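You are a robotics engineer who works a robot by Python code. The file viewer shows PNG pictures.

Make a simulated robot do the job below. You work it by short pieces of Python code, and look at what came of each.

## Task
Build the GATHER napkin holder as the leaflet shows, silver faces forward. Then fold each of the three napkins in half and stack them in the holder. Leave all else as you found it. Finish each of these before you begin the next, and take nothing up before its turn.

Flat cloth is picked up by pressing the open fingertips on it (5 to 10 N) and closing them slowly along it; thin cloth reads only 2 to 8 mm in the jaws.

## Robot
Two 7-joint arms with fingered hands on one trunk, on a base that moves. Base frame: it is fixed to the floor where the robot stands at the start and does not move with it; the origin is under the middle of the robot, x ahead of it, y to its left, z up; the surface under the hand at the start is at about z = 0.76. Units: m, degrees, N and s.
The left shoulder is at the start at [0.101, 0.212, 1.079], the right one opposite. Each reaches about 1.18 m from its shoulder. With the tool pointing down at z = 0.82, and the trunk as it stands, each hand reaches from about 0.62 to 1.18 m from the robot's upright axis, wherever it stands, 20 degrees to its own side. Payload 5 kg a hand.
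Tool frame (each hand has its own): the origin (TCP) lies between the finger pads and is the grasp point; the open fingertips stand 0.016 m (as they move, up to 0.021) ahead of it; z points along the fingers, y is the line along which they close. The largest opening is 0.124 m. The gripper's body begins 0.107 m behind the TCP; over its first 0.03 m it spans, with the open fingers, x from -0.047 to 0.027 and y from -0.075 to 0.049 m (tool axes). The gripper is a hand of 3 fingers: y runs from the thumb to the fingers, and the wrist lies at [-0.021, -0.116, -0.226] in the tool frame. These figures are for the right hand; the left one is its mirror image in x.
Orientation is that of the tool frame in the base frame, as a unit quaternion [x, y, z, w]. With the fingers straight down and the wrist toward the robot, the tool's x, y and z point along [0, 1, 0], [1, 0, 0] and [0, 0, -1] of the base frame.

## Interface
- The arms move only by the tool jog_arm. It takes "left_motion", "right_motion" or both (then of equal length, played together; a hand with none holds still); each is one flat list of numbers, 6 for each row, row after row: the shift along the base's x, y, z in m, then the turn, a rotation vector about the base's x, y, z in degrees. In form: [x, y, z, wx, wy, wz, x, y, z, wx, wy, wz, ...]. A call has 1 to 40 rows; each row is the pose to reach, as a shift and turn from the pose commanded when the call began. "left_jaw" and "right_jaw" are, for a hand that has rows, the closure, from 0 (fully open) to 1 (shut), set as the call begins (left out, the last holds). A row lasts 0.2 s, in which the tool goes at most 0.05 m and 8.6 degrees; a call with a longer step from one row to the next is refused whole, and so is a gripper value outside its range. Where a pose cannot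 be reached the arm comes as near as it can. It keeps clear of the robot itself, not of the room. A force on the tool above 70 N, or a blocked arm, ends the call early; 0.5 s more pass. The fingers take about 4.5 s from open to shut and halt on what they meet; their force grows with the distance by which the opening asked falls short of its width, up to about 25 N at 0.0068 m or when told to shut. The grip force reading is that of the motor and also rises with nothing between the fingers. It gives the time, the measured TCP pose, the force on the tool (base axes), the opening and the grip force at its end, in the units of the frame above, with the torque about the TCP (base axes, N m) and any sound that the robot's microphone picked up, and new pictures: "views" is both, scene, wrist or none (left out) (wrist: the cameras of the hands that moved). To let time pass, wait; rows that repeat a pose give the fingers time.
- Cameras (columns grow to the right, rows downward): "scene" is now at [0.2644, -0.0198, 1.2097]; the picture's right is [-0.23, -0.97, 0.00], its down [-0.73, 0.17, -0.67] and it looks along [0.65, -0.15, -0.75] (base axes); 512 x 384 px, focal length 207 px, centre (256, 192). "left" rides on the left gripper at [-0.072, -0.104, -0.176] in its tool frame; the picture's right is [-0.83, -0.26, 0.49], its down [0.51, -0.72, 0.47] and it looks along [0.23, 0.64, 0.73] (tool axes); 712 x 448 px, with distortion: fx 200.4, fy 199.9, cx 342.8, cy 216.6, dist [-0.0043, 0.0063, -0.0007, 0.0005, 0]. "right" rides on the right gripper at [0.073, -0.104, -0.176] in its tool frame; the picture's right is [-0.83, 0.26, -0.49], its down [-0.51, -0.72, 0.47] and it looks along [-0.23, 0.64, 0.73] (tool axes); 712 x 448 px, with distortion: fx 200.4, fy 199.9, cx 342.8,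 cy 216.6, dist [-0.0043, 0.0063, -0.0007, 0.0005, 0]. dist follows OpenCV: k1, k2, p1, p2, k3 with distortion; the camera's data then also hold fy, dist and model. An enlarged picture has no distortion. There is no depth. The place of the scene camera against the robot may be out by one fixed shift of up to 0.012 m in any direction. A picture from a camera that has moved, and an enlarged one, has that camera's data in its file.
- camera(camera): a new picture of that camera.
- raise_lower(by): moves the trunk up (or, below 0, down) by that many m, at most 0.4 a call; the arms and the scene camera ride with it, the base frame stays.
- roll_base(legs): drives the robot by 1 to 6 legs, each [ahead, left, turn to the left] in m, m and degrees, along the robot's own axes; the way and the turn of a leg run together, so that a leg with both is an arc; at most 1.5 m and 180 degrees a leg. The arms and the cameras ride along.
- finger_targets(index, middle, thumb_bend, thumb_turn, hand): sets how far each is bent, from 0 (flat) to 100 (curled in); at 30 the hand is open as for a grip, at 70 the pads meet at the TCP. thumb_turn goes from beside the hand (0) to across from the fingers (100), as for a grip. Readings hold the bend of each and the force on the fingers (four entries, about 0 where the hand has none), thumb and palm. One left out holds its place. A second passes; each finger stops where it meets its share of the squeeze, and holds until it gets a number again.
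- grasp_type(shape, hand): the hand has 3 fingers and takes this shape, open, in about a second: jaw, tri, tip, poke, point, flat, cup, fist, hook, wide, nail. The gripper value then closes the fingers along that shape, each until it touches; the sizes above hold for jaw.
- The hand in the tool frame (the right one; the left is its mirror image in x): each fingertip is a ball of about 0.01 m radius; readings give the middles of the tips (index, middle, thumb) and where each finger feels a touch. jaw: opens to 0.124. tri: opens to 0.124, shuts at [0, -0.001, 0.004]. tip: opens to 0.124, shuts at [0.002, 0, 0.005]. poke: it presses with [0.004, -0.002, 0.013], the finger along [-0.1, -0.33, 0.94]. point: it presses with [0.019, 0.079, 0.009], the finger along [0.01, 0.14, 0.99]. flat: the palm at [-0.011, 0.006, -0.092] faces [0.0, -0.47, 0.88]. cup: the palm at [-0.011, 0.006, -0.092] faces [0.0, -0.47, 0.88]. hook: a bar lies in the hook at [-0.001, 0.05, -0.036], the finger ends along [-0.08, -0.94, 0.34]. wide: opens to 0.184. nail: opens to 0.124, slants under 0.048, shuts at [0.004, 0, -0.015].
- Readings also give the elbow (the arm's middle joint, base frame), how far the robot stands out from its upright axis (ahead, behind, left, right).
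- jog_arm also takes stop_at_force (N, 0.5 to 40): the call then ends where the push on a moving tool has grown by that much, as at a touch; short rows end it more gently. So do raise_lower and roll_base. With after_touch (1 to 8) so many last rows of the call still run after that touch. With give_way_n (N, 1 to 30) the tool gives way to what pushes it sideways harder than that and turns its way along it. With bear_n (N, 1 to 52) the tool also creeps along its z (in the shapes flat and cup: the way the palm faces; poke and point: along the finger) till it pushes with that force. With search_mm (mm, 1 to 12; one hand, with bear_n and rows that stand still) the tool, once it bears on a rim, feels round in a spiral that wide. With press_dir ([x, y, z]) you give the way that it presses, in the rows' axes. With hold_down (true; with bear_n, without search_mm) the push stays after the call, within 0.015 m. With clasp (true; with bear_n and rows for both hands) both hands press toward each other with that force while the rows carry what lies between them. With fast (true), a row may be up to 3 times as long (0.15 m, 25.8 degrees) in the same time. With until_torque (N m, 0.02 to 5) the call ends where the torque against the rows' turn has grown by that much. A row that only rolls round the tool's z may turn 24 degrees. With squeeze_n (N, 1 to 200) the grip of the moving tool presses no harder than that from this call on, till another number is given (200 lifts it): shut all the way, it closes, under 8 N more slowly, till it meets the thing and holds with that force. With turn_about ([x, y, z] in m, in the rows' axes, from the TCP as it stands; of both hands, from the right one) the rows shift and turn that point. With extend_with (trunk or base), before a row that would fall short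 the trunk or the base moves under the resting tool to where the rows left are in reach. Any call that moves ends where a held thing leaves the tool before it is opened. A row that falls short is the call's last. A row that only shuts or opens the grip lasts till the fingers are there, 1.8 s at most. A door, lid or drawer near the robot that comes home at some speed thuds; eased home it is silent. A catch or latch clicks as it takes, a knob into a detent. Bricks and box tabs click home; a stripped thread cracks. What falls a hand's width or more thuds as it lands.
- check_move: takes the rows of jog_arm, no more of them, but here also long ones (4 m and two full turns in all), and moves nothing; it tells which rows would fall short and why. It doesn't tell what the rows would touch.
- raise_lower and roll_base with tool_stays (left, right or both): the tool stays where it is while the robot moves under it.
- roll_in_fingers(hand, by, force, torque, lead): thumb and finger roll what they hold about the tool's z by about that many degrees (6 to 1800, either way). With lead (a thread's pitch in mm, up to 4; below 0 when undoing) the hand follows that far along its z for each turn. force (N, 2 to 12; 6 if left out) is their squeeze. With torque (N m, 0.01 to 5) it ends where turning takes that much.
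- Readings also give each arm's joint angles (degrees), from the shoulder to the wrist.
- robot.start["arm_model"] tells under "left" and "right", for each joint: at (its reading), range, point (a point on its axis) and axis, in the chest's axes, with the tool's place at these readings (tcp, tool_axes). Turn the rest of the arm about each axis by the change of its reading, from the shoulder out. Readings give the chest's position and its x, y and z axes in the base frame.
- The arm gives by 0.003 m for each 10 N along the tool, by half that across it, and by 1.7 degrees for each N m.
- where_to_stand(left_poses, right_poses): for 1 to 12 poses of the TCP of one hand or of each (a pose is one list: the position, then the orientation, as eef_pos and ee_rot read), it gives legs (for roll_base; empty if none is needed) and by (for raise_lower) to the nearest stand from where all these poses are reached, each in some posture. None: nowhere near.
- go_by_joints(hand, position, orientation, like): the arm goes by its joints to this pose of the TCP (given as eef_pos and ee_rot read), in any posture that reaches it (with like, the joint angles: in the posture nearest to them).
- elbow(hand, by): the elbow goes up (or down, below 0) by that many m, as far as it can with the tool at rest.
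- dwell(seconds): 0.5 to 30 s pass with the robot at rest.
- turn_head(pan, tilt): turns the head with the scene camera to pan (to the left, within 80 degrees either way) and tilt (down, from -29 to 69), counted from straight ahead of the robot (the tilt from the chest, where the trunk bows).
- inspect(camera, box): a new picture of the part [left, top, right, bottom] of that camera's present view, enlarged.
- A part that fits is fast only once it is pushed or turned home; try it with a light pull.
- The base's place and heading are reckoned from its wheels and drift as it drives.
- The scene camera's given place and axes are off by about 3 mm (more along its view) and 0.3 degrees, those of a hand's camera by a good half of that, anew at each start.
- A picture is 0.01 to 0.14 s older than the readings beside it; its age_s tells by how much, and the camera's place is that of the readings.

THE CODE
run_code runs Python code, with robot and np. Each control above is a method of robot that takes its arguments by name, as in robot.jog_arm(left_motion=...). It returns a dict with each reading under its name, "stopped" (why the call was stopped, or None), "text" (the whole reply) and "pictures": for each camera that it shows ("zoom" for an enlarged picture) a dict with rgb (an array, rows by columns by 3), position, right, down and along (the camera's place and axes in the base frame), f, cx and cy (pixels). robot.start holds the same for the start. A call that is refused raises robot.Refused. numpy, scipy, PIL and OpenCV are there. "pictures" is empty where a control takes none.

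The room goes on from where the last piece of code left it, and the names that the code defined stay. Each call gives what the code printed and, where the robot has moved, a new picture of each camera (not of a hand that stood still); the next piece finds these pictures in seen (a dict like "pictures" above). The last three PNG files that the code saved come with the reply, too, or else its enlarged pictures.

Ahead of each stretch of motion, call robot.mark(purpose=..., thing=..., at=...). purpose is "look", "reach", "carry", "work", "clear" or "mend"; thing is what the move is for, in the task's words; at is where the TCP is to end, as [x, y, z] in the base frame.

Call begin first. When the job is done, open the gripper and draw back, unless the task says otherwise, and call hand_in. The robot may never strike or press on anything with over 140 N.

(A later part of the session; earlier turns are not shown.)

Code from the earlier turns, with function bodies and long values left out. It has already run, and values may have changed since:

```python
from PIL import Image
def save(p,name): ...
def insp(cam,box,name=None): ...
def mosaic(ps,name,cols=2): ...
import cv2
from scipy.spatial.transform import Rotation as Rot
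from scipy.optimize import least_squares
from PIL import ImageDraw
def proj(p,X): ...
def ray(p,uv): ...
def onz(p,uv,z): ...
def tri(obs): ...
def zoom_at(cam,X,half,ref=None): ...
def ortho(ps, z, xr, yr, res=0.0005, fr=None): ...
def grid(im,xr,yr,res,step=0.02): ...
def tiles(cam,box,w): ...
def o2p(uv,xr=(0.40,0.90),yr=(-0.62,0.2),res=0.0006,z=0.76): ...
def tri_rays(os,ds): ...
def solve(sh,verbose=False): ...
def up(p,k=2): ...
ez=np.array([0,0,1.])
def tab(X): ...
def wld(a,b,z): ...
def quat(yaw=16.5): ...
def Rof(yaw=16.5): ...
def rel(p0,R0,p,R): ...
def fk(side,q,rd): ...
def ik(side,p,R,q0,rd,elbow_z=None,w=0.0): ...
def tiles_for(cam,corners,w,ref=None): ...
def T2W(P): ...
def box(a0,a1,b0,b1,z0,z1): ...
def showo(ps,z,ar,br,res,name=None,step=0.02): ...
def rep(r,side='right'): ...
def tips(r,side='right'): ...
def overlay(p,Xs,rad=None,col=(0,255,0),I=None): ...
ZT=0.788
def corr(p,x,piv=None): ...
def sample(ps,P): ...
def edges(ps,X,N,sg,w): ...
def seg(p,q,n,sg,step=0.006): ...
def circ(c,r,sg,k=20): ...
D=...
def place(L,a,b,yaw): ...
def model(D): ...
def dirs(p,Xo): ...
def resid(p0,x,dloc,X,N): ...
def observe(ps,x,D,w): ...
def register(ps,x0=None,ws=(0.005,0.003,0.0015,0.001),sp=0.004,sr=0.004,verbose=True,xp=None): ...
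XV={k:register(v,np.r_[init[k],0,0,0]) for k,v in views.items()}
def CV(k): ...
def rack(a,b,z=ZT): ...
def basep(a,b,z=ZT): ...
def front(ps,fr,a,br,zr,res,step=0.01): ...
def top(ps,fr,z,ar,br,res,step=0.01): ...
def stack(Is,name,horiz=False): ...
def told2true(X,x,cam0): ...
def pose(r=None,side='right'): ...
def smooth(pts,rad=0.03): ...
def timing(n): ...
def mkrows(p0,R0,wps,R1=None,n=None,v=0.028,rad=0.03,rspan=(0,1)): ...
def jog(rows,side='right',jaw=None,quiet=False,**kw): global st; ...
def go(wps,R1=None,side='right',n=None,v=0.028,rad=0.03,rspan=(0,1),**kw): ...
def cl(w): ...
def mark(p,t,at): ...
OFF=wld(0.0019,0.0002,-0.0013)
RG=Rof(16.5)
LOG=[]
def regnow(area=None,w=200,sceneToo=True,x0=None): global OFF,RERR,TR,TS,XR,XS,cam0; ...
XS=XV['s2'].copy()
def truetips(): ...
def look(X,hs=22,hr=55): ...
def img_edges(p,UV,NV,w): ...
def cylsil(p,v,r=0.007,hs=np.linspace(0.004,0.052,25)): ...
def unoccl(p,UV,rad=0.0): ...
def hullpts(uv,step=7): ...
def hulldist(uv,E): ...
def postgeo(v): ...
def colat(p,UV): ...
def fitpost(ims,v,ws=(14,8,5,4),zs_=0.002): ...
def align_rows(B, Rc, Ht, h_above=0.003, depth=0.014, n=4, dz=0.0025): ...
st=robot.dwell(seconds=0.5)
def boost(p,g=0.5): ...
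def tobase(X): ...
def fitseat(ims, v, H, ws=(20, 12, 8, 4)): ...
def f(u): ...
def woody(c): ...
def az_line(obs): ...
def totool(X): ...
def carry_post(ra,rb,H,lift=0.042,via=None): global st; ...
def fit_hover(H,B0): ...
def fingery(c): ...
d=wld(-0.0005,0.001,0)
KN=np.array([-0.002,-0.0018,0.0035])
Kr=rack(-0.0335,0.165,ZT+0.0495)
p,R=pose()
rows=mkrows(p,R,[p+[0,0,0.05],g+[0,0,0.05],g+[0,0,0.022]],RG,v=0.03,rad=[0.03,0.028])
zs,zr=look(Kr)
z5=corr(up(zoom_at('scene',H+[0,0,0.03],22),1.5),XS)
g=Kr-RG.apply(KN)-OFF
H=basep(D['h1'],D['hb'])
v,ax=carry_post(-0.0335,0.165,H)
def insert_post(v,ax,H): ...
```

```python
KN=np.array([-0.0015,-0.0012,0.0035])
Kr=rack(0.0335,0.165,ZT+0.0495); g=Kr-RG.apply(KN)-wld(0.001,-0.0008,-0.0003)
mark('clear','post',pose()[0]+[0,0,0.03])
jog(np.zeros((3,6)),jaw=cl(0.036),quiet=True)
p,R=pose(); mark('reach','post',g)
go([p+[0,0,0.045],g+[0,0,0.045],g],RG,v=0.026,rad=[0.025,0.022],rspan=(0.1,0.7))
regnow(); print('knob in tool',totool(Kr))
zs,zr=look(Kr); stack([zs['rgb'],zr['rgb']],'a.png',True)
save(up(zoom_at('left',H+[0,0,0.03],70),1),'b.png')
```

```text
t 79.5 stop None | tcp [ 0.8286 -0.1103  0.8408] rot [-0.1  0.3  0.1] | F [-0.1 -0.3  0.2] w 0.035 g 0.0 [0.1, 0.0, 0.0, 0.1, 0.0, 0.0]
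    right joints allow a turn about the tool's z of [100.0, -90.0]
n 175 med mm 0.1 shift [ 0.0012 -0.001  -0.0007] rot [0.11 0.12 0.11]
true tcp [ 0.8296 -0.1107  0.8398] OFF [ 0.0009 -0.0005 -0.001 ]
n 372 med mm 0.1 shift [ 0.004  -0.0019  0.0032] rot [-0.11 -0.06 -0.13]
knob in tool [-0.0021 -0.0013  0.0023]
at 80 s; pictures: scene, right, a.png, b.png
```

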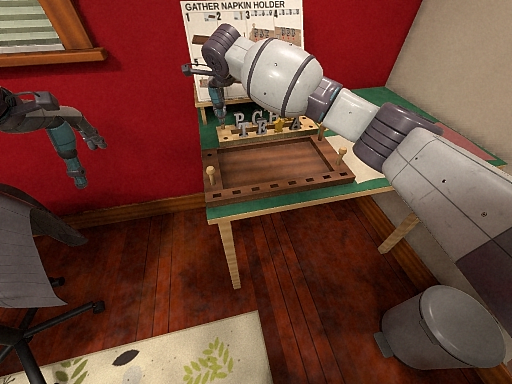

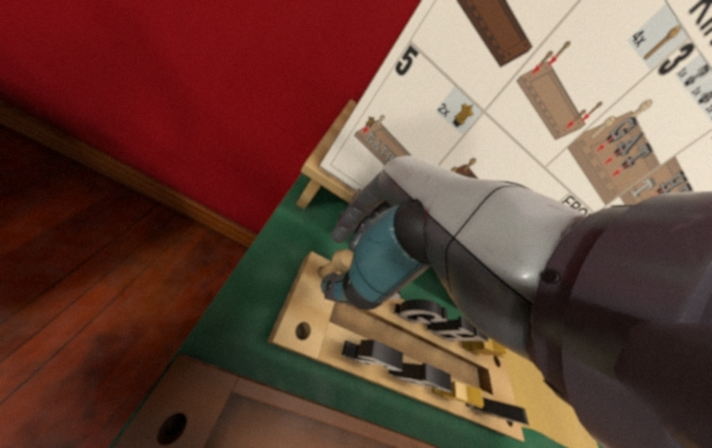

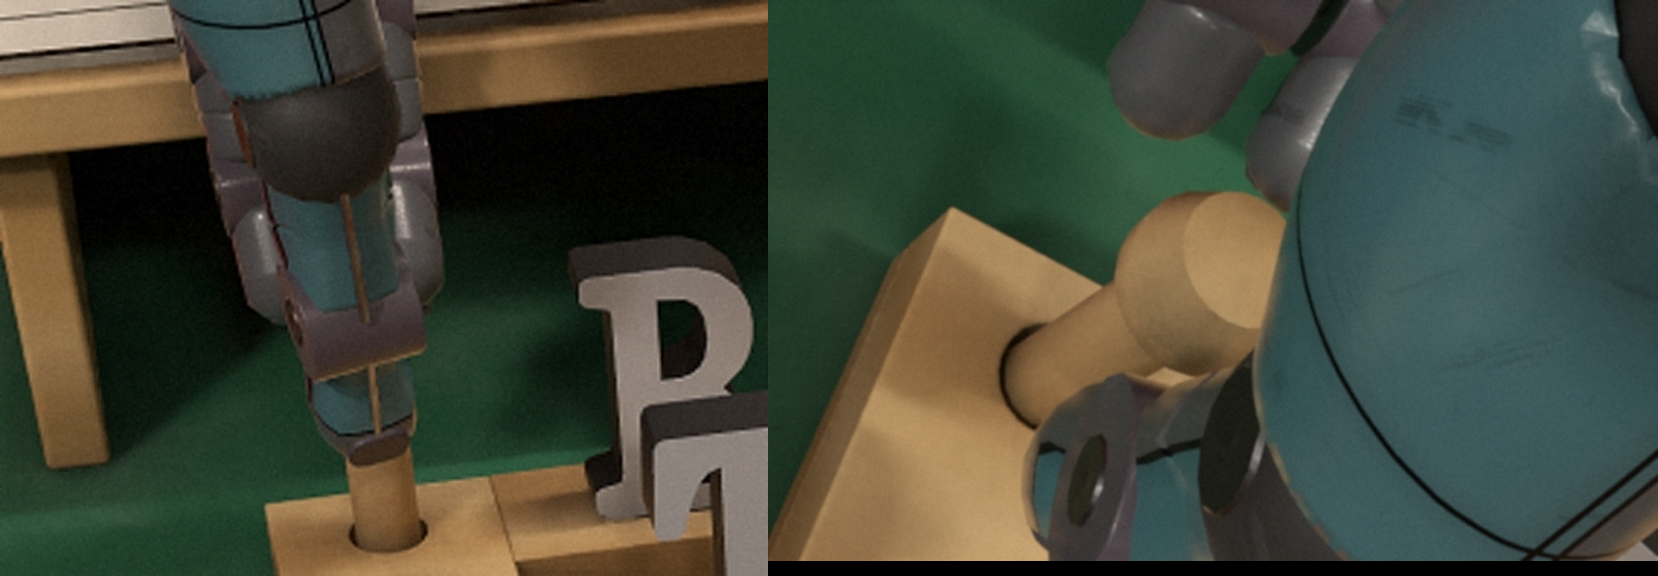

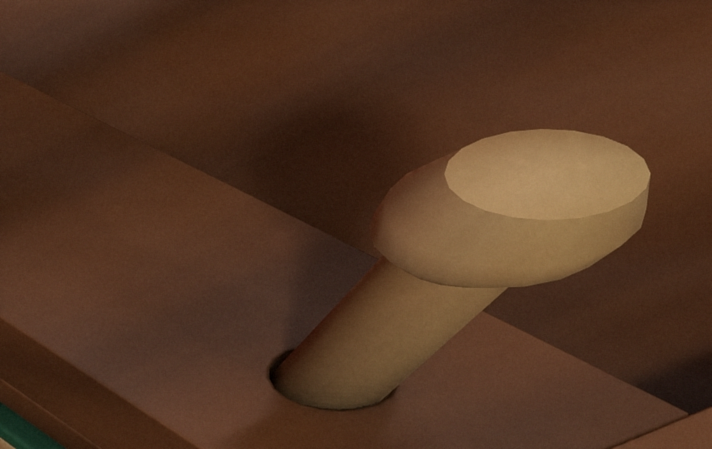

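```python
Hp=H
zs4=corr(up(zoom_at('scene',Hp+[0,0,0.03],22),1.5),XS); zl4=corr(zoom_at('left',Hp+[0,0,0.03],70),XV['l1'])
v2,K,Is=fitseat([zs4,zl4],np.r_[Hp+wld(0,0,-0.018),0,0],Hp,ws=(20,12,8,4,4)); stack(Is,'b.png',True)
d=wld(0,-0.0006,0.0008)
jog([np.r_[d,0,0,0]],jaw=1.0,squeeze_n=8)
print(st['right_fingertips'],st.get('right_touch'))
if st['right_gripper_force']<4: jog(np.zeros((1,6)),jaw=1.0)
assert all(t is not None for t in st['right_touch'])
H=basep(D['h2'],D['hb'])
v,ax=carry_post(0.0335,0.165,H)
```

```text
bottom-hole [-0.     -0.0004 -0.0172] tilt [-0.67 -0.09] knob [-0.0008 -0.0005  0.0498]
t 80.2 stop None | tcp [ 0.8281 -0.1115  0.8422] rot [-0.1  0.2  0.1] | F [-0.  -0.1  0.1] w 0.0205 g 0.1 [0.0, 0.0, 0.0, 0.0, 0.0, 0.0]
    right joints allow a turn about the tool's z of [100.0, -90.0]
[[0.0091, 0.0191, 0.0047], [-0.0149, 0.0188, 0.0053], [-0.0001, -0.0226, 0.0047]] None
t 80.9 stop None | tcp [ 0.8282 -0.1112  0.8419] rot [-0.1  0.2  0.1] | F [ 0.2 -0.2  0.1] w 0.0152 g 6.4 [4.8, 3.0, 0.1, 0.1, 6.8, 0.0]
    right joints allow a turn about the tool's z of [100.0, -90.0]
t 83.2 stop None | tcp [ 0.6767 -0.0466  0.8696] rot [-0.1  0.2  0. ] | F [ 0.3 -0.1 -0.2] w 0.0123 g 8.2 [5.2, 4.6, 0.0, 0.0, 7.7, 0.1]
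    right joints allow a turn about the tool's z of [120.0, -210.0]
n 88 med mm 0.11 shift [ 0.0007 -0.0017  0.0001] rot [0.11 0.17 0.19]
true tcp [ 0.6771 -0.0476  0.8693] OFF [ 0.0004 -0.001  -0.0003]
n 308 med mm 0.1 shift [ 0.0041 -0.002   0.0032] rot [-0.11 -0.06 -0.12]
fit rms px 0.41
bottom-hole [-0.0002 -0.0009  0.0106] tilt [-0.03 -0.42] knob in tool [-0.0024  0.0002  0.0037]
at 83 s; pictures: scene, right, b.png, a.png
```

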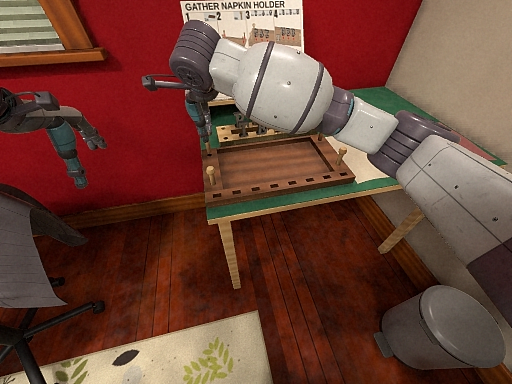

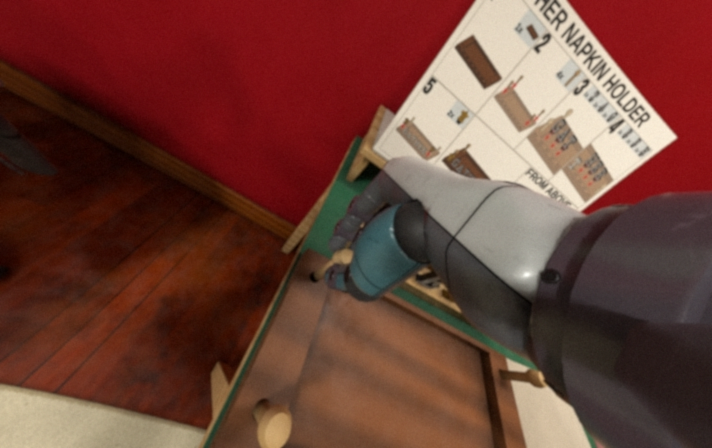

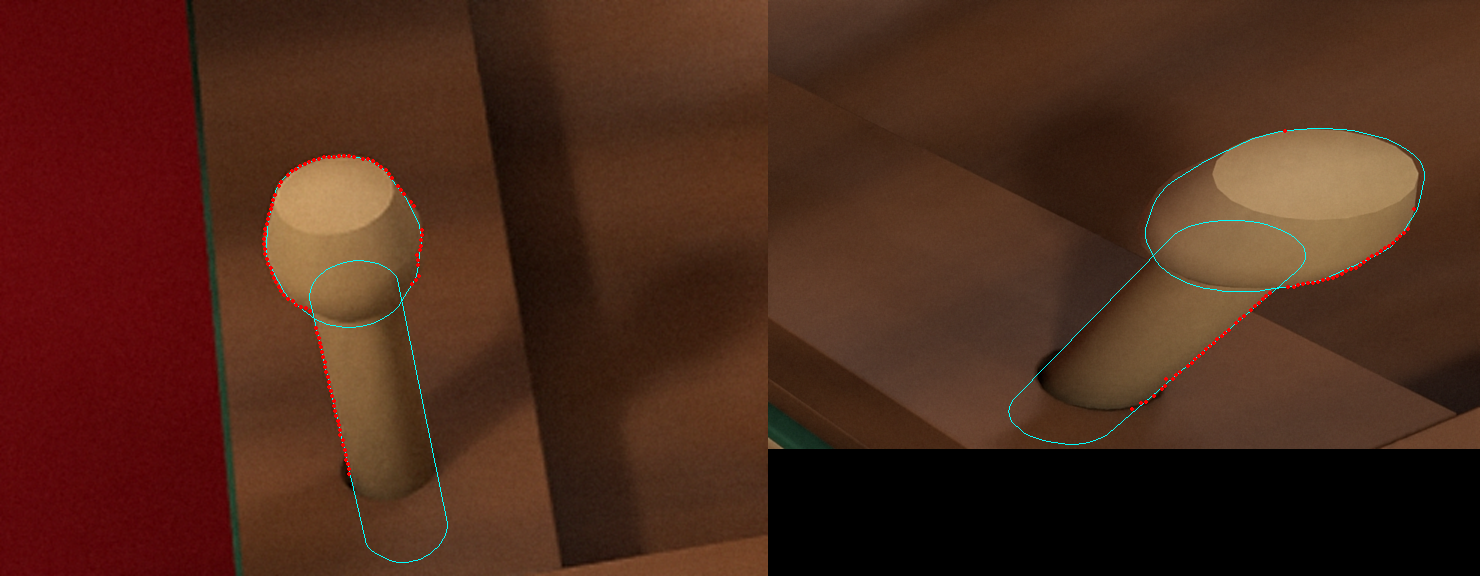

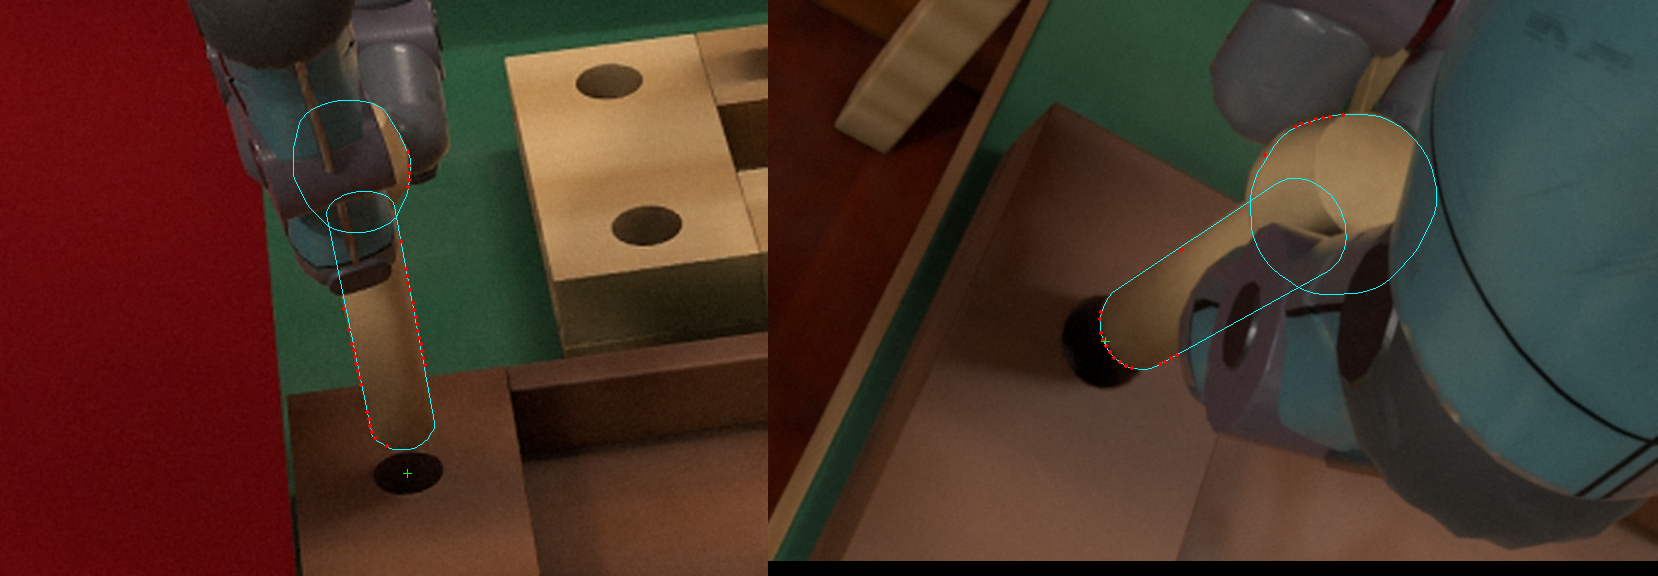

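```python
v2,K=insert_post(v,ax,H)
# letter faces for planning the grips
stack([front(CV('r2'),rack,0.0335-0.007,(-0.125,0.125),(-0.003,0.06),0.00016,0.005),front(CV('r2'),rack,-0.0335-0.007,(-0.125,0.125),(-0.003,0.06),0.00016,0.005)],'b.png')
```

```text
t 85.7 stop None | tcp [ 0.6772 -0.045   0.841 ] rot [-0.6  0.3  0.1] | F [ 0.3 -0.3  1.4] w 0.0127 g 8.1 [5.0, 4.2, 0.0, 0.0, 8.0, 0.0]
    right joints allow a turn about the tool's z of [120.0, -210.0]
depth 0.017975051957801802 [[0.0028, 0.0095, 0.0043], [-0.0111, 0.009, 0.0043], [-0.0027, -0.0106, 0.0024]]
n 68 med mm 0.1 shift [ 0.0019 -0.0018  0.0006] rot [0.12 0.41 0.18]
true tcp [ 0.678  -0.0461  0.8407] OFF [ 0.0008 -0.0011 -0.0003]
n 258 med mm 0.1 shift [ 0.0041 -0.002   0.0031] rot [-0.11 -0.06 -0.11]
bottom-hole [-0.0004  0.0006 -0.0174] tilt [ 0.97 -0.37] knob [0.0007 0.0002 0.0496]
at 86 s; pictures: scene, right, a.png, b.png
```

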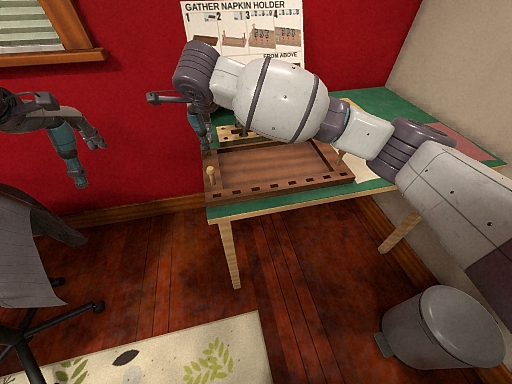

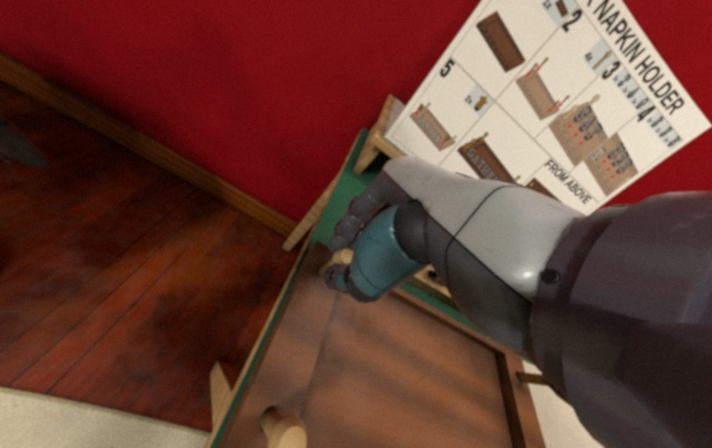

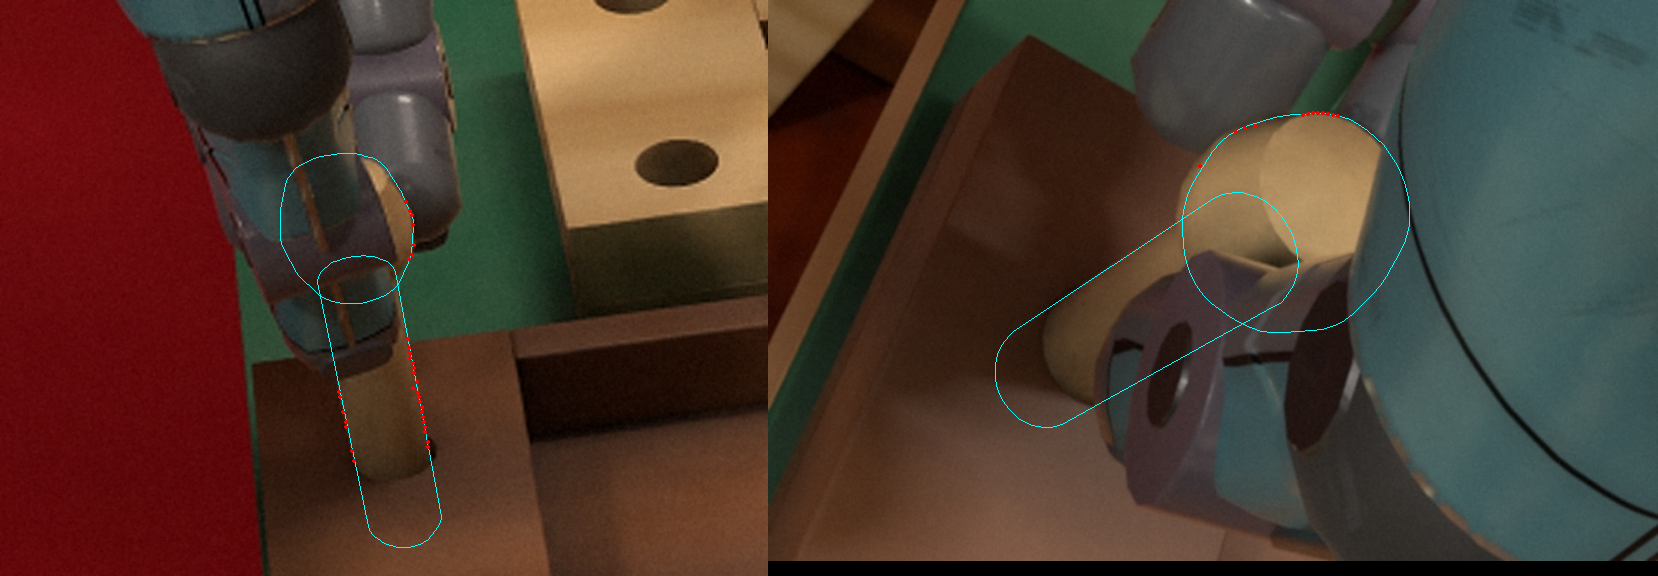

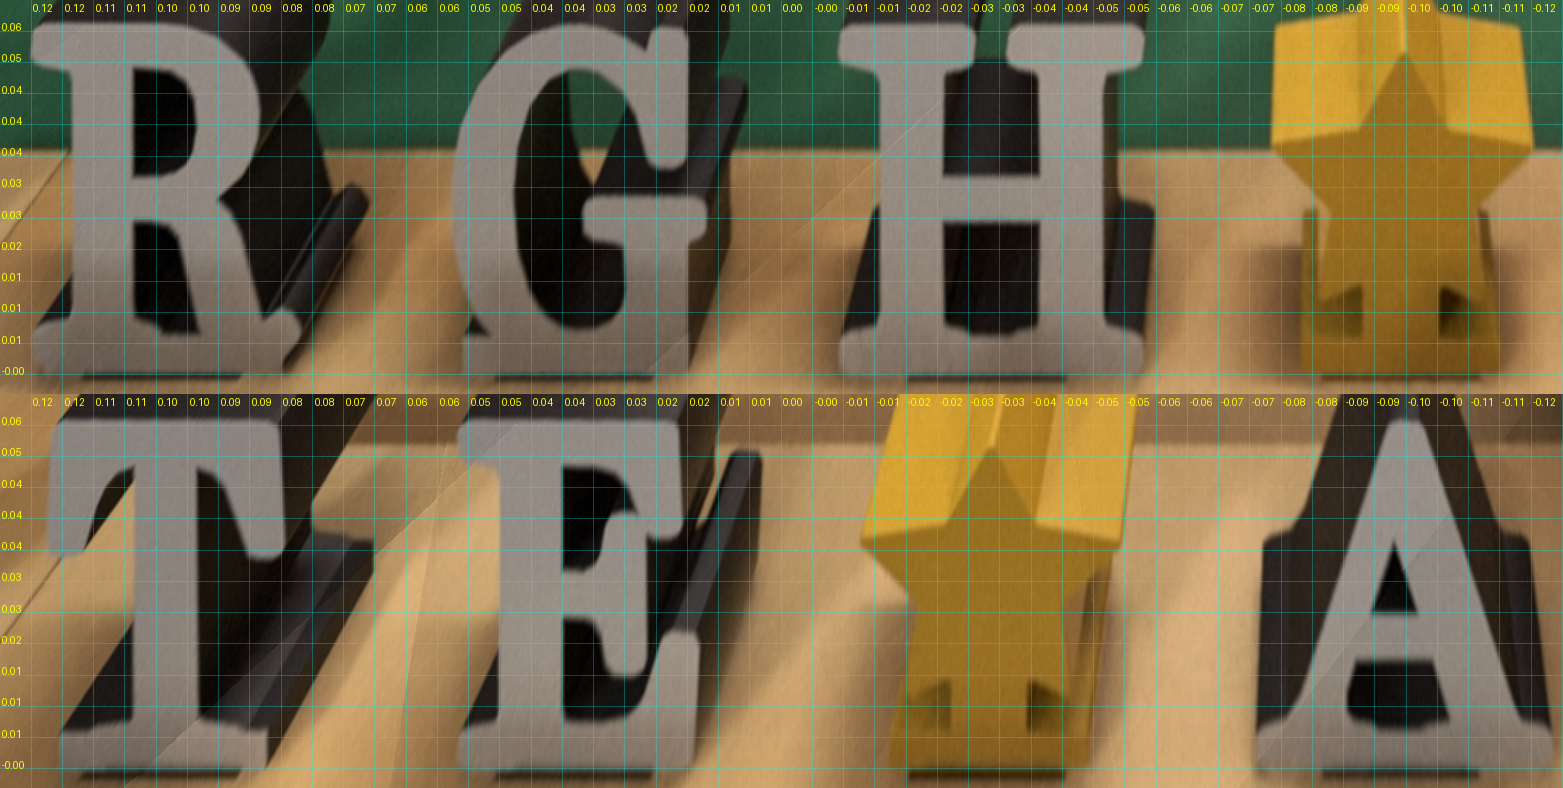

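```python
PARTS={'R':(0.0335,0.099),'G':(0.0335,0.033),'H':(0.0335,-0.033),'S2':(0.0335,-0.099),'T':(-0.0335,0.099),'E':(-0.0335,0.033),'S1':(-0.0335,-0.033),'A':(-0.0335,-0.099)}
OUT={}; dbg=[]
res_=0.00016
for n,(ra,rb) in PARTS.items():
    if n[0]=='S': continue
    im=ortho(CV('r2'),ra-0.0068,(-0.003,0.06),(rb-0.028,rb+0.028),res_,lambda P:rack(P[...,2],P[...,1],P[...,0]+ZT)).astype(float)
    im=cv2.GaussianBlur(im,(0,0),1.2); zz=0.06-np.arange(im.shape[0])*res_
    thr=np.interp(zz,[0,0.015,0.03],[58,75,85])[:,None]
    m=((im[...,2]/np.maximum(im[...,0],1)>0.66)&(im[...,1]<im[...,0]*1.08)&(im.mean(2)>thr)).astype(np.uint8)
    m=cv2.morphologyEx(m,cv2.MORPH_OPEN,np.ones((7,7),np.uint8))
    nl,lab,stt,_=cv2.connectedComponentsWithStats(m); m=(lab==1+stt[1:,4].argmax()).astype(np.uint8)
    ms=cv2.GaussianBlur(m.astype(float),(0,0),3); gy,gx=np.gradient(ms)
    cs,_=cv2.findContours(m,cv2.RETR_LIST,cv2.CHAIN_APPROX_NONE); P=np.concatenate([c[::6,0] for c in cs if len(c)>60])
    N=-np.c_[gx[P[:,1],P[:,0]],gy[P[:,1],P[:,0]]]; N/=np.linalg.norm(N,axis=1)[:,None]; Pf=P+0.5*N
    OUT[n]=(np.c_[np.full(len(P),-0.0068),0.028-Pf[:,0]*res_,0.06-Pf[:,1]*res_],np.c_[np.zeros(len(P)),-N[:,0],-N[:,1]])
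    I=im.astype(np.uint8).copy(); I[P[:,1],P[:,0]]=(0,255,255); I=cv2.dilate((I==(0,255,255)).all(2).astype(np.uint8),np.ones((3,3)))[...,None]*np.array([0,255,255],np.uint8)|I; dbg.append({'rgb':I})
    print(n,OUT[n][0].min(0).round(4),OUT[n][0].max(0).round(4))
mosaic(dbg,'a.png',3)
stack([front(CV(k),rack,-0.0335-0.0068,(-0.06,-0.005),(-0.003,0.06),0.0001,0.005) for k in ('s1','r1','r2')],'b.png',True)
```

```text
R [-0.0068 -0.0218 -0.0001] [-0.0068  0.0212  0.0562]
G [-0.0068 -0.0209 -0.0004] [-0.0068  0.0199  0.0559]
H [-0.0068 -0.025  -0.0006] [-0.0068  0.0239  0.0562]
T [-0.0068 -0.0193 -0.0009] [-0.0068  0.019   0.0556]
E [-0.0068 -0.0198 -0.001 ] [-0.0068  0.0193  0.0558]
A [-0.0068 -0.0244 -0.0009] [-0.0068  0.0231  0.0558]
at 86 s; pictures: a.png, b.png
```

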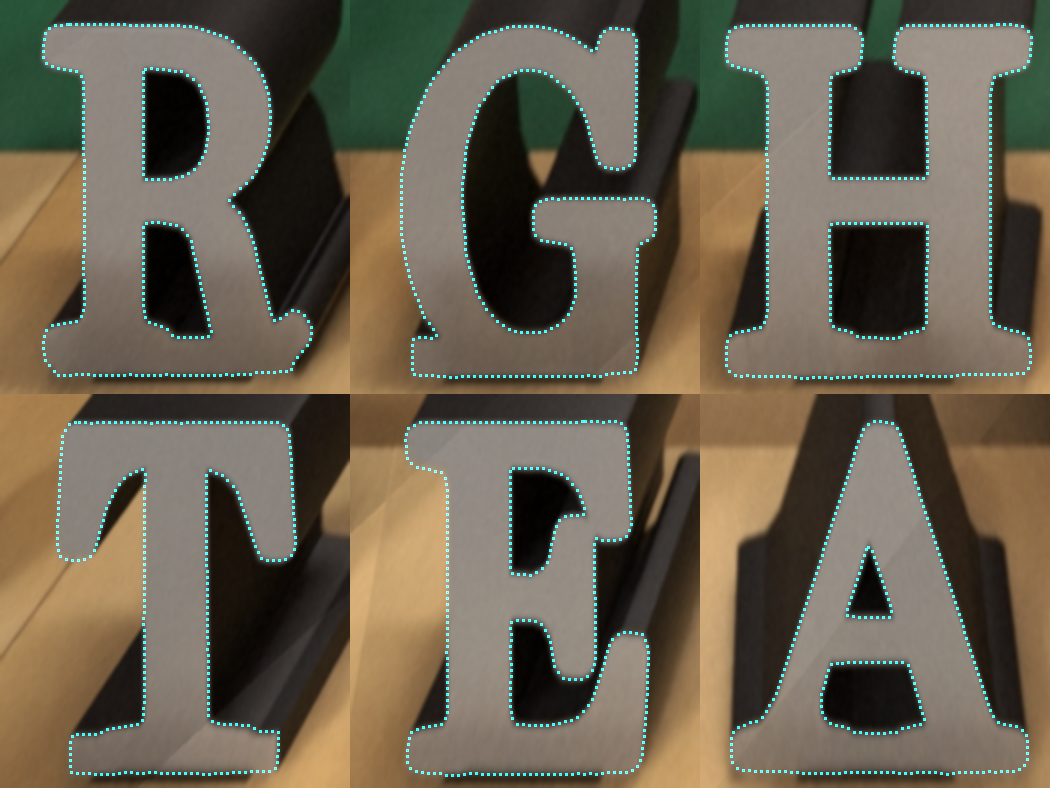

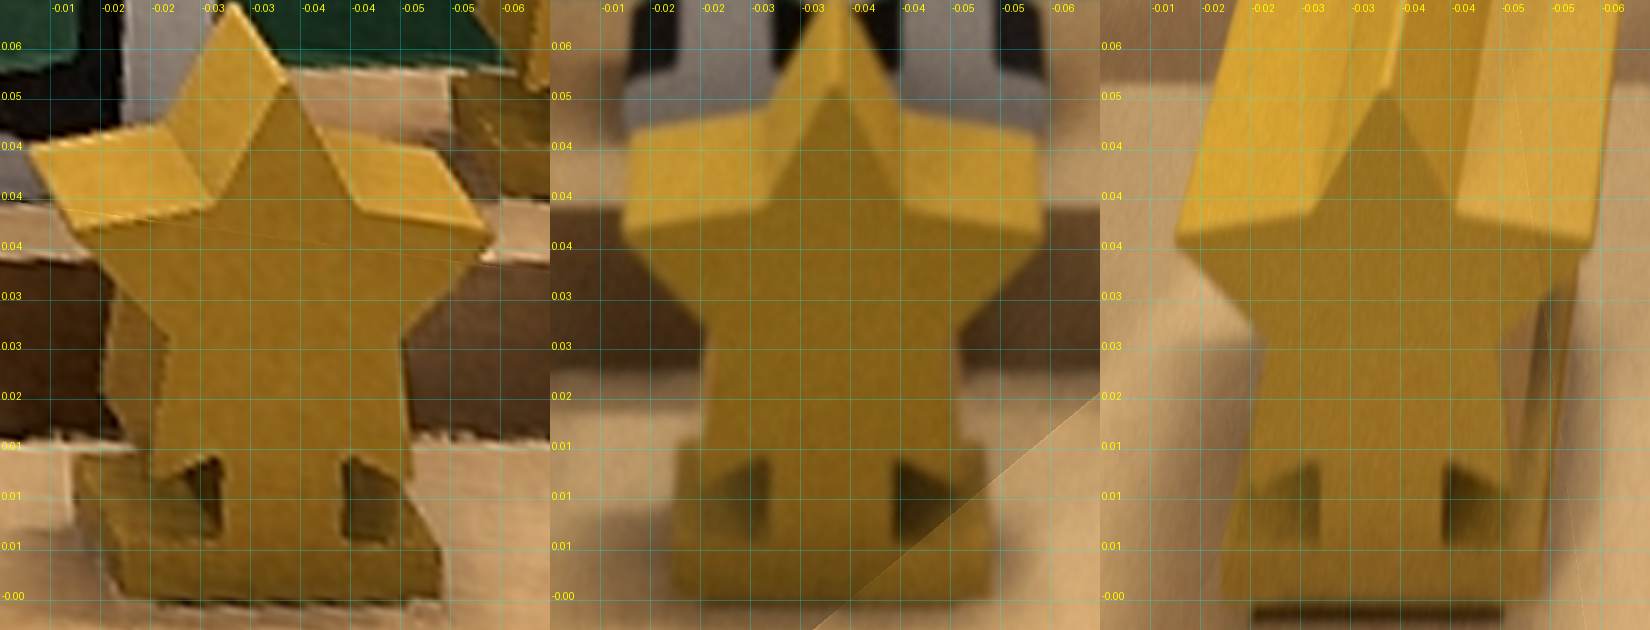

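```python
for n,(P,N) in list(OUT.items()):
    P[:,1]-=(P[:,1].max()+P[:,1].min())/2; P[:,2]=(P[:,2]-P[:,2].min()-0.0002)*0.0553/(P[:,2].max()-P[:,2].min()-0.0003)
sp=[(0,0.0515),(0.0073,0.039),(0.021,0.0365),(0.012,0.0265),(0.013,0.012),(0.006,0.014),(0.006,0.006),(0.016,0.006),(0.016,0)]
sp=np.array(sp+[(-b,z) for b,z in sp[::-1]]); P=[];N=[]
for a_,b_ in zip(sp[:-1],sp[1:]):
    L=np.linalg.norm(b_-a_); t=(b_-a_)/L
    for s_ in np.arange(0.001,L-0.0005,0.001): P.append(np.r_[-0.0068,a_+t*s_]); N.append([0,-t[1],t[0]])
OUT['S1']=OUT['S2']=(np.array(P),np.array(N))
GRIP={'G':(-0.0015,0.0505),'T':(-0.001,0.049),'A':(0.0015,0.019),'H':(0.004,0.0505),'E':(0.001,0.0495),'R':(0.0045,0.049)}
def Ryaw(y): return Rot.from_euler('z',16.5+y,degrees=True)   # part frame (a,b,z) -> world
def RL(y,tilt=4): return Ryaw(y)*Rot.from_euler('y',-tilt,degrees=True)*Rof(0)
def offat(X):
    t=tab(X); w=np.array([np.exp(-np.sum((l[0][:2]-t[:2])**2)/2/0.07**2)+1e-9 for l in LOG]); return wld(*(w@np.array([l[1] for l in LOG])/w.sum()))
def grasp_pt(n): return rack(PARTS[n][0]+0.0005,PARTS[n][1]+GRIP[n][0],ZT+GRIP[n][1]+0.0035)
n='G'; G=grasp_pt(n); g=G-offat(G)
mark('clear','post',pose()[0]+[0,0,0.03])
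jog(np.zeros((3,6)),jaw=cl(0.031),quiet=True)
p,R=pose(); mark('reach','letter G',g)
go([p+[0,0,0.045],g+[0,0,0.043],g],RL(0.5),v=0.026,rad=[0.025,0.02],rspan=(0.1,0.7))
regnow(); print('grip point in tool',totool(G),st['right_fingertips'])
zs,zr=look(G-[0,0,0.02]); stack([zs['rgb'],zr['rgb']],'a.png',True)
```

```text
t 90.5 stop None | tcp [ 0.8289 -0.246   0.8424] rot [-0.2 -4.3  0.5] | F [-0.1 -0.2  0. ] w 0.0302 g 0.0 [0.0, 0.1, 0.0, 0.0, 0.0, 0.0]
    right joints allow a turn about the tool's z of [120.0, -100.0]
n 184 med mm 0.1 shift [ 0.0017 -0.0012 -0.0004] rot [0.15 0.22 0.11]
true tcp [ 0.8301 -0.2465  0.8413] OFF [ 0.0012 -0.0005 -0.0011]
n 374 med mm 0.1 shift [ 0.004  -0.0019  0.0033] rot [-0.11 -0.06 -0.13]
grip point in tool [ 0.0002 -0.0001 -0.0007] [[0.009, 0.0255, 0.0058], [-0.016, 0.0263, 0.0047], [0.0003, -0.0269, 0.004]]
at 91 s; pictures: scene, right, a.png
```

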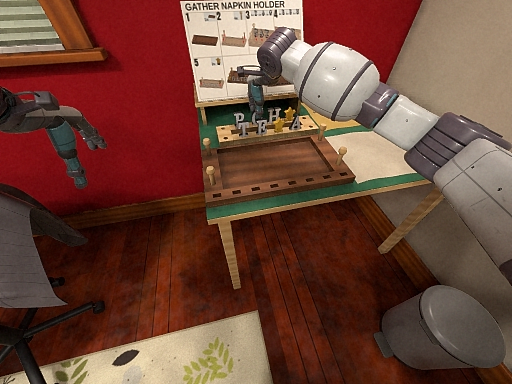

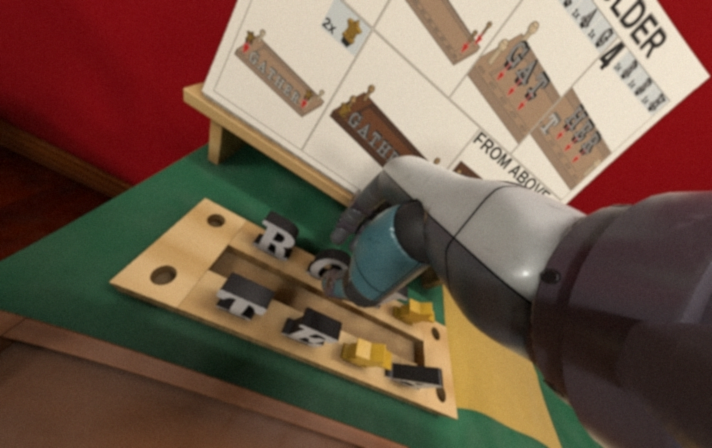

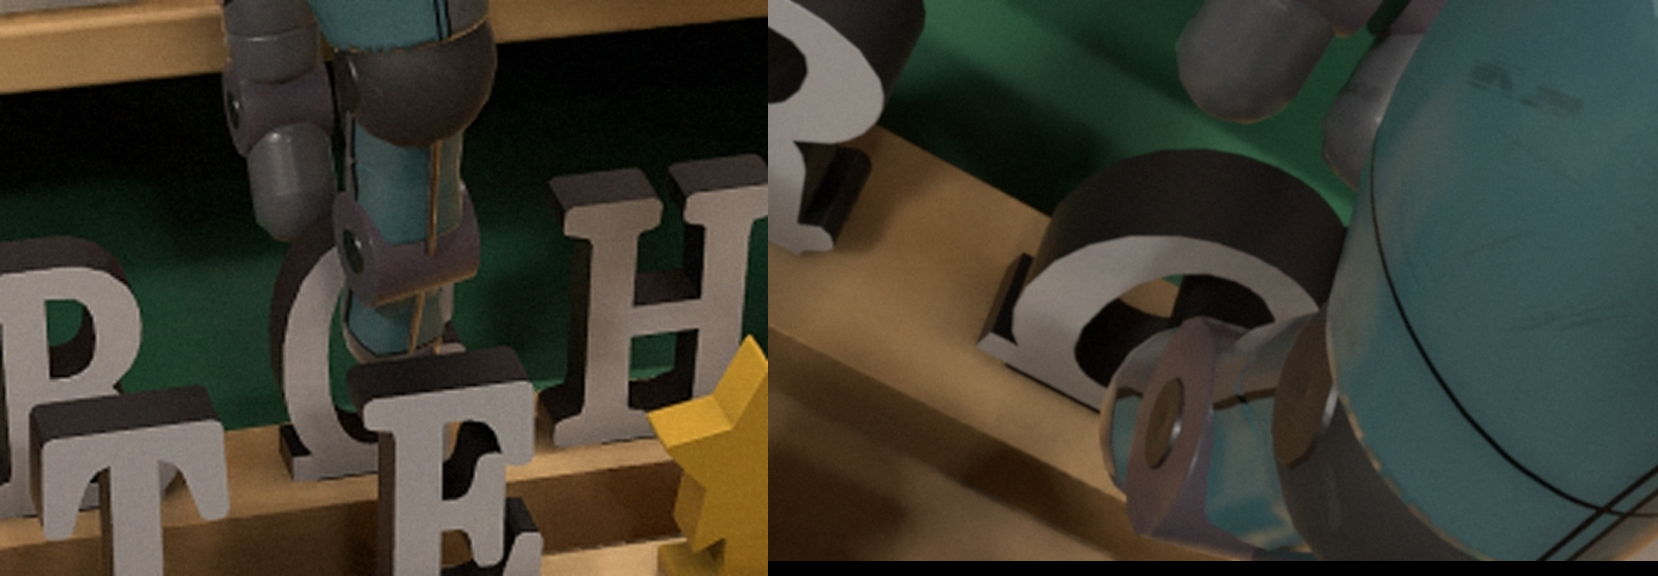

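```python
def close(d=(0,0,0),sq=8):
    jog([np.r_[d,0,0,0]]*5,jaw=1.0,squeeze_n=sq,quiet=st is not None)
    if st['right_gripper_force']<0.6*sq: jog(np.zeros((1,6)),jaw=1.0,quiet=True)
    rep(st); print(st['right_fingertips'],st.get('right_touch'))
close((0,0,0.0015))
def silver(c): return (c[:,2]/np.maximum(c[:,0],1)>0.66)&(c[:,1]<c[:,0]*1.08)&(c.mean(1)>50)
def gold(c): return (c[:,2]/np.maximum(c[:,0],1)<0.33)&(c[:,1]/np.maximum(c[:,0],1)>0.6)&(c[:,0]>55)
def finger_occl(p_,X):
    # true where the thumb hides X from this camera
    pt,R=pose(); Rt=RERR*R; o=pt+OFF; t=np.array(st['right_fingertips'][2])+[0.0015,0,0]
    chain=[(t,0.0115),(t+[0,-0.011,-0.021],0.015),(t+[0,-0.028,-0.058],0.018),(np.array([0,-0.04,-0.1]),0.028)]
    d=X-p_['position']; L=np.linalg.norm(d,axis=1); d=d/L[:,None]; occ=np.zeros(len(X),bool)
    for (a_,ra_),(b_,rb_) in zip(chain[:-1],chain[1:]):
        for s_ in np.linspace(0,1,8):
            c=o+Rt.apply(a_+(b_-a_)*s_)-p_['position']; occ|=(np.linalg.norm(np.cross(d,c),axis=1)<ra_+(rb_-ra_)*s_)
    return occ
def fitletter(n,ims,O,Rp,ws=(14,8,5,3),held=True,sp=0.003,sr=0.08,name='a.png',extra=None):
    P,N=OUT[n]; x=np.zeros(6); piv=np.array([0,0,0.025]); test=gold if n[0]=='S' else silver
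    def W(x,Q): return O+x[:3]+Rp.apply(piv+Rot.from_rotvec(x[3:]).apply(Q-piv))
    for w in ws:
        ob=[]
        for p_ in ims:
            X=W(x,P); UV=proj(p_,X); T=proj(p_,W(x,P+0.0005*np.cross(N,[1,0,0])))-UV; T/=np.linalg.norm(T,axis=1)[:,None]
            NV=np.c_[-T[:,1],T[:,0]]; NV*=np.sign(((proj(p_,W(x,P+0.0005*N))-UV)*NV).sum(1))[:,None]
            E,ok=img_edges(p_,UV,NV,w); ci=colat(p_,E-4*NV); co=colat(p_,E+4*NV)
            ok&=test(ci)&((~test(co))|(abs(co.mean(1)-ci.mean(1))>0.25*ci.mean(1)))
            if held: ok&=~finger_occl(p_,X)
            ob.append((E,NV,ok))
        f=lambda x:np.concatenate([((E-proj(p_,W(x,P)))*NV).sum(1)[ok] for p_,(E,NV,ok) in zip(ims,ob)]+[x[:3]/sp,x[3:]/sr])
        s=least_squares(f,x,loss='soft_l1' if w>6 else 'cauchy',x_scale=[.001]*3+[.02]*3); x=s.x
    Is=[]
    for p_,(E,NV,ok) in zip(ims,ob):
        I=Image.fromarray(np.asarray(p_['rgb']).astype(np.uint8)); d=ImageDraw.Draw(I)
        for a_ in proj(p_,W(x,P)): d.ellipse([a_[0]-.8,a_[1]-.8,a_[0]+.8,a_[1]+.8],fill=(0,255,255))
        for a_ in E[ok]: d.ellipse([a_[0]-1,a_[1]-1,a_[0]+1,a_[1]+1],fill=(255,0,0))
        for z_,w_,t_ in TEN:
            d.line([tuple(q_) for q_ in proj(p_,W(x,np.array([(-t_,w_,z_),(-t_,-w_,z_),(t_,-w_,z_),(t_,w_,z_),(-t_,w_,z_)])))],fill=(255,255,0))
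        if extra is not None: d.line([tuple(q_) for q_ in proj(p_,extra)],fill=(0,255,0))
        Is.append(I)
    if name: stack(Is,name,True)
    cov=np.linalg.inv(s.jac.T@s.jac)
    print('n',[int(o[2].sum()) for o in ob],'med px',np.round(np.median(abs(s.fun)),2),'sd deg',np.degrees(np.sqrt(np.diag(cov))[3:]).round(2))
    return W(x,np.zeros(3)),Rp*Rot.from_rotvec(x[3:])
TEN=[]
regnow(sceneToo=False)
O0=rack(*PARTS[n]); zs,zr=look(O0+[0,0,0.025])
O,Rp=fitletter(n,[zs,zr],O0,Ryaw(D['ryaw']))
print('shift',tab(O-O0),'rot',np.degrees((Ryaw(D['ryaw']).inv()*Rp).as_rotvec()).round(1))
```

```text
t 92.0 stop None | tcp [ 0.8288 -0.2455  0.8442] rot [-0.2 -4.3  0.6] | F [0.  0.  0.6] w 0.0075 g 8.3 [6.7, 2.0, 0.0, 0.1, 8.8, 0.0]
    right joints allow a turn about the tool's z of [120.0, -100.0]
[[0.0088, 0.0117, 0.0058], [-0.0151, 0.0165, 0.0051], [-0.0012, -0.0172, 0.0035]] [[0.0072, 0.0049, 0.0048], [-0.0164, 0.008, 0.0036], [-0.0003, -0.0089, 0.0038]]
n 183 med mm 0.11 shift [ 0.0018 -0.0009 -0.0007] rot [0.11 0.2  0.1 ]
true tcp [ 0.8301 -0.2458  0.843 ] OFF [ 0.0013 -0.0003 -0.0012]
n [158, 127] med px 0.5 sd deg [0.17 0.11 0.17]
shift [-0.0003 -0.0014  0.0004] rot [-0.3  0.3  7.5]
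at 92 s; pictures: scene, right, a.png
```

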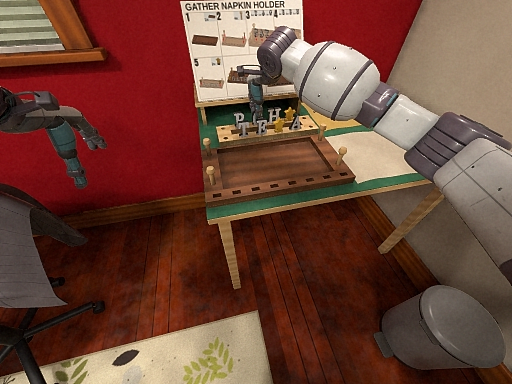

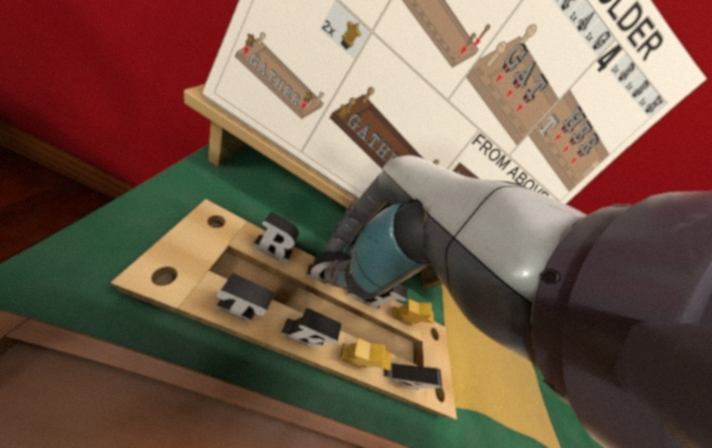

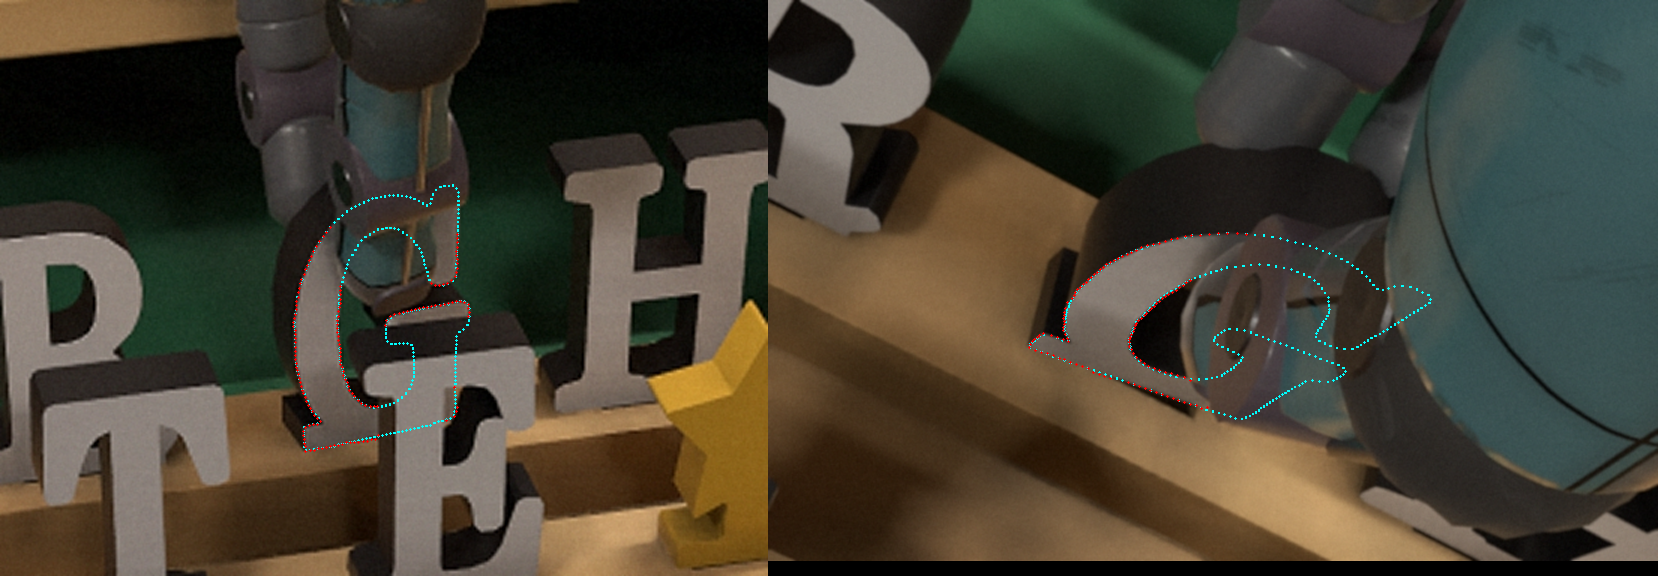

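```python
def slot(i): return basep(0,(3.5-i)*D['sp'])
def slotrim(i): return basep(np.array([1,1,-1,-1,1])*D['sd'],(3.5-i)*D['sp']+np.array([1,-1,-1,1,1])*D['sw'],np.full(5,ZT))
RB=Ryaw(D['byaw'])
def carry_letter(n,i,O,Rp,lift,hover=0.029,drop_at=None):
    p,R=pose(); tcp=p+OFF; Rc=RB*Rp.inv(); S=slot(i)
    tt=S+[0,0,hover]-Rc.apply(O-tcp); t=tt-offat(tt)
    mark('carry','letter '+n if n[0]!='S' else 'star',t-[0,0,hover])
    top_=p+[0,0,lift]; wps=[top_]
    if lift>0.06: wps.append(top_+(t-top_)*[0.42,0.42,0])
    wps+=[t+[0,0,0.016],t]
    go(wps,Rc*R,rad=[min(0.03,lift-0.022)]+[0.05]*(len(wps)-3)+[0.016],v=0.025,rspan=(0.2,0.85))
    regnow()
    Oe=pose()[0]+OFF+Rc.apply(O-tcp)
    return hover_letter(n,i,Oe,RB)
def hover_letter(n,i,Oe,Re,ws=(24,14,8,5,3)):
    S=slot(i); zs,zr=look(S+[0,0,0.04],hs=27,hr=58)
    O,Rp=fitletter(n,[zs,zr],Oe,Re,ws=ws,extra=slotrim(i))
    print('shoulder-slot',tab(O-S),'tenon end-slot',tab(O+Rp.apply([0,0,-0.017])-S),'rot',np.degrees((RB.inv()*Rp).as_rotvec()).round(1),st.get('right_touch'))
    return O,Rp
TEN=[(-0.014,0.011,0.006),(-0.017,0.0095,0.0045)]
O,Rp=carry_letter(n,1,O,Rp,0.09)
```

```text
t 96.2 stop None | tcp [ 0.4941 -0.1066  0.8714] rot [ 0.  -4.4 -7.9] | F [ 0.1 -0.   0. ] w 0.0073 g 8.0 [7.0, 2.0, 0.0, 0.0, 9.0, 0.0]
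    right joints allow a turn about the tool's z of [70.0, -260.0]
n 197 med mm 0.2 shift [ 0.0024 -0.0009  0.0007] rot [-0.11  0.51  0.05]
true tcp [ 0.495  -0.1077  0.8714] OFF [ 0.0009 -0.0011 -0.    ]
n 136 med mm 0.09 shift [ 0.0043 -0.0023  0.0033] rot [-0.08 -0.03 -0.1 ]
n [215, 124] med px 0.47 sd deg [0.1  0.1  0.14]
shoulder-slot [-0.0018 -0.0019  0.0283] tenon end-slot [-0.0023 -0.0023  0.0113] rot [-1.3  1.6 -0.8] [[0.0077, 0.0048, 0.0048], [-0.0161, 0.0078, 0.0036], [0.0004, -0.0093, 0.0042]]
at 96 s; pictures: scene, right, a.png
```

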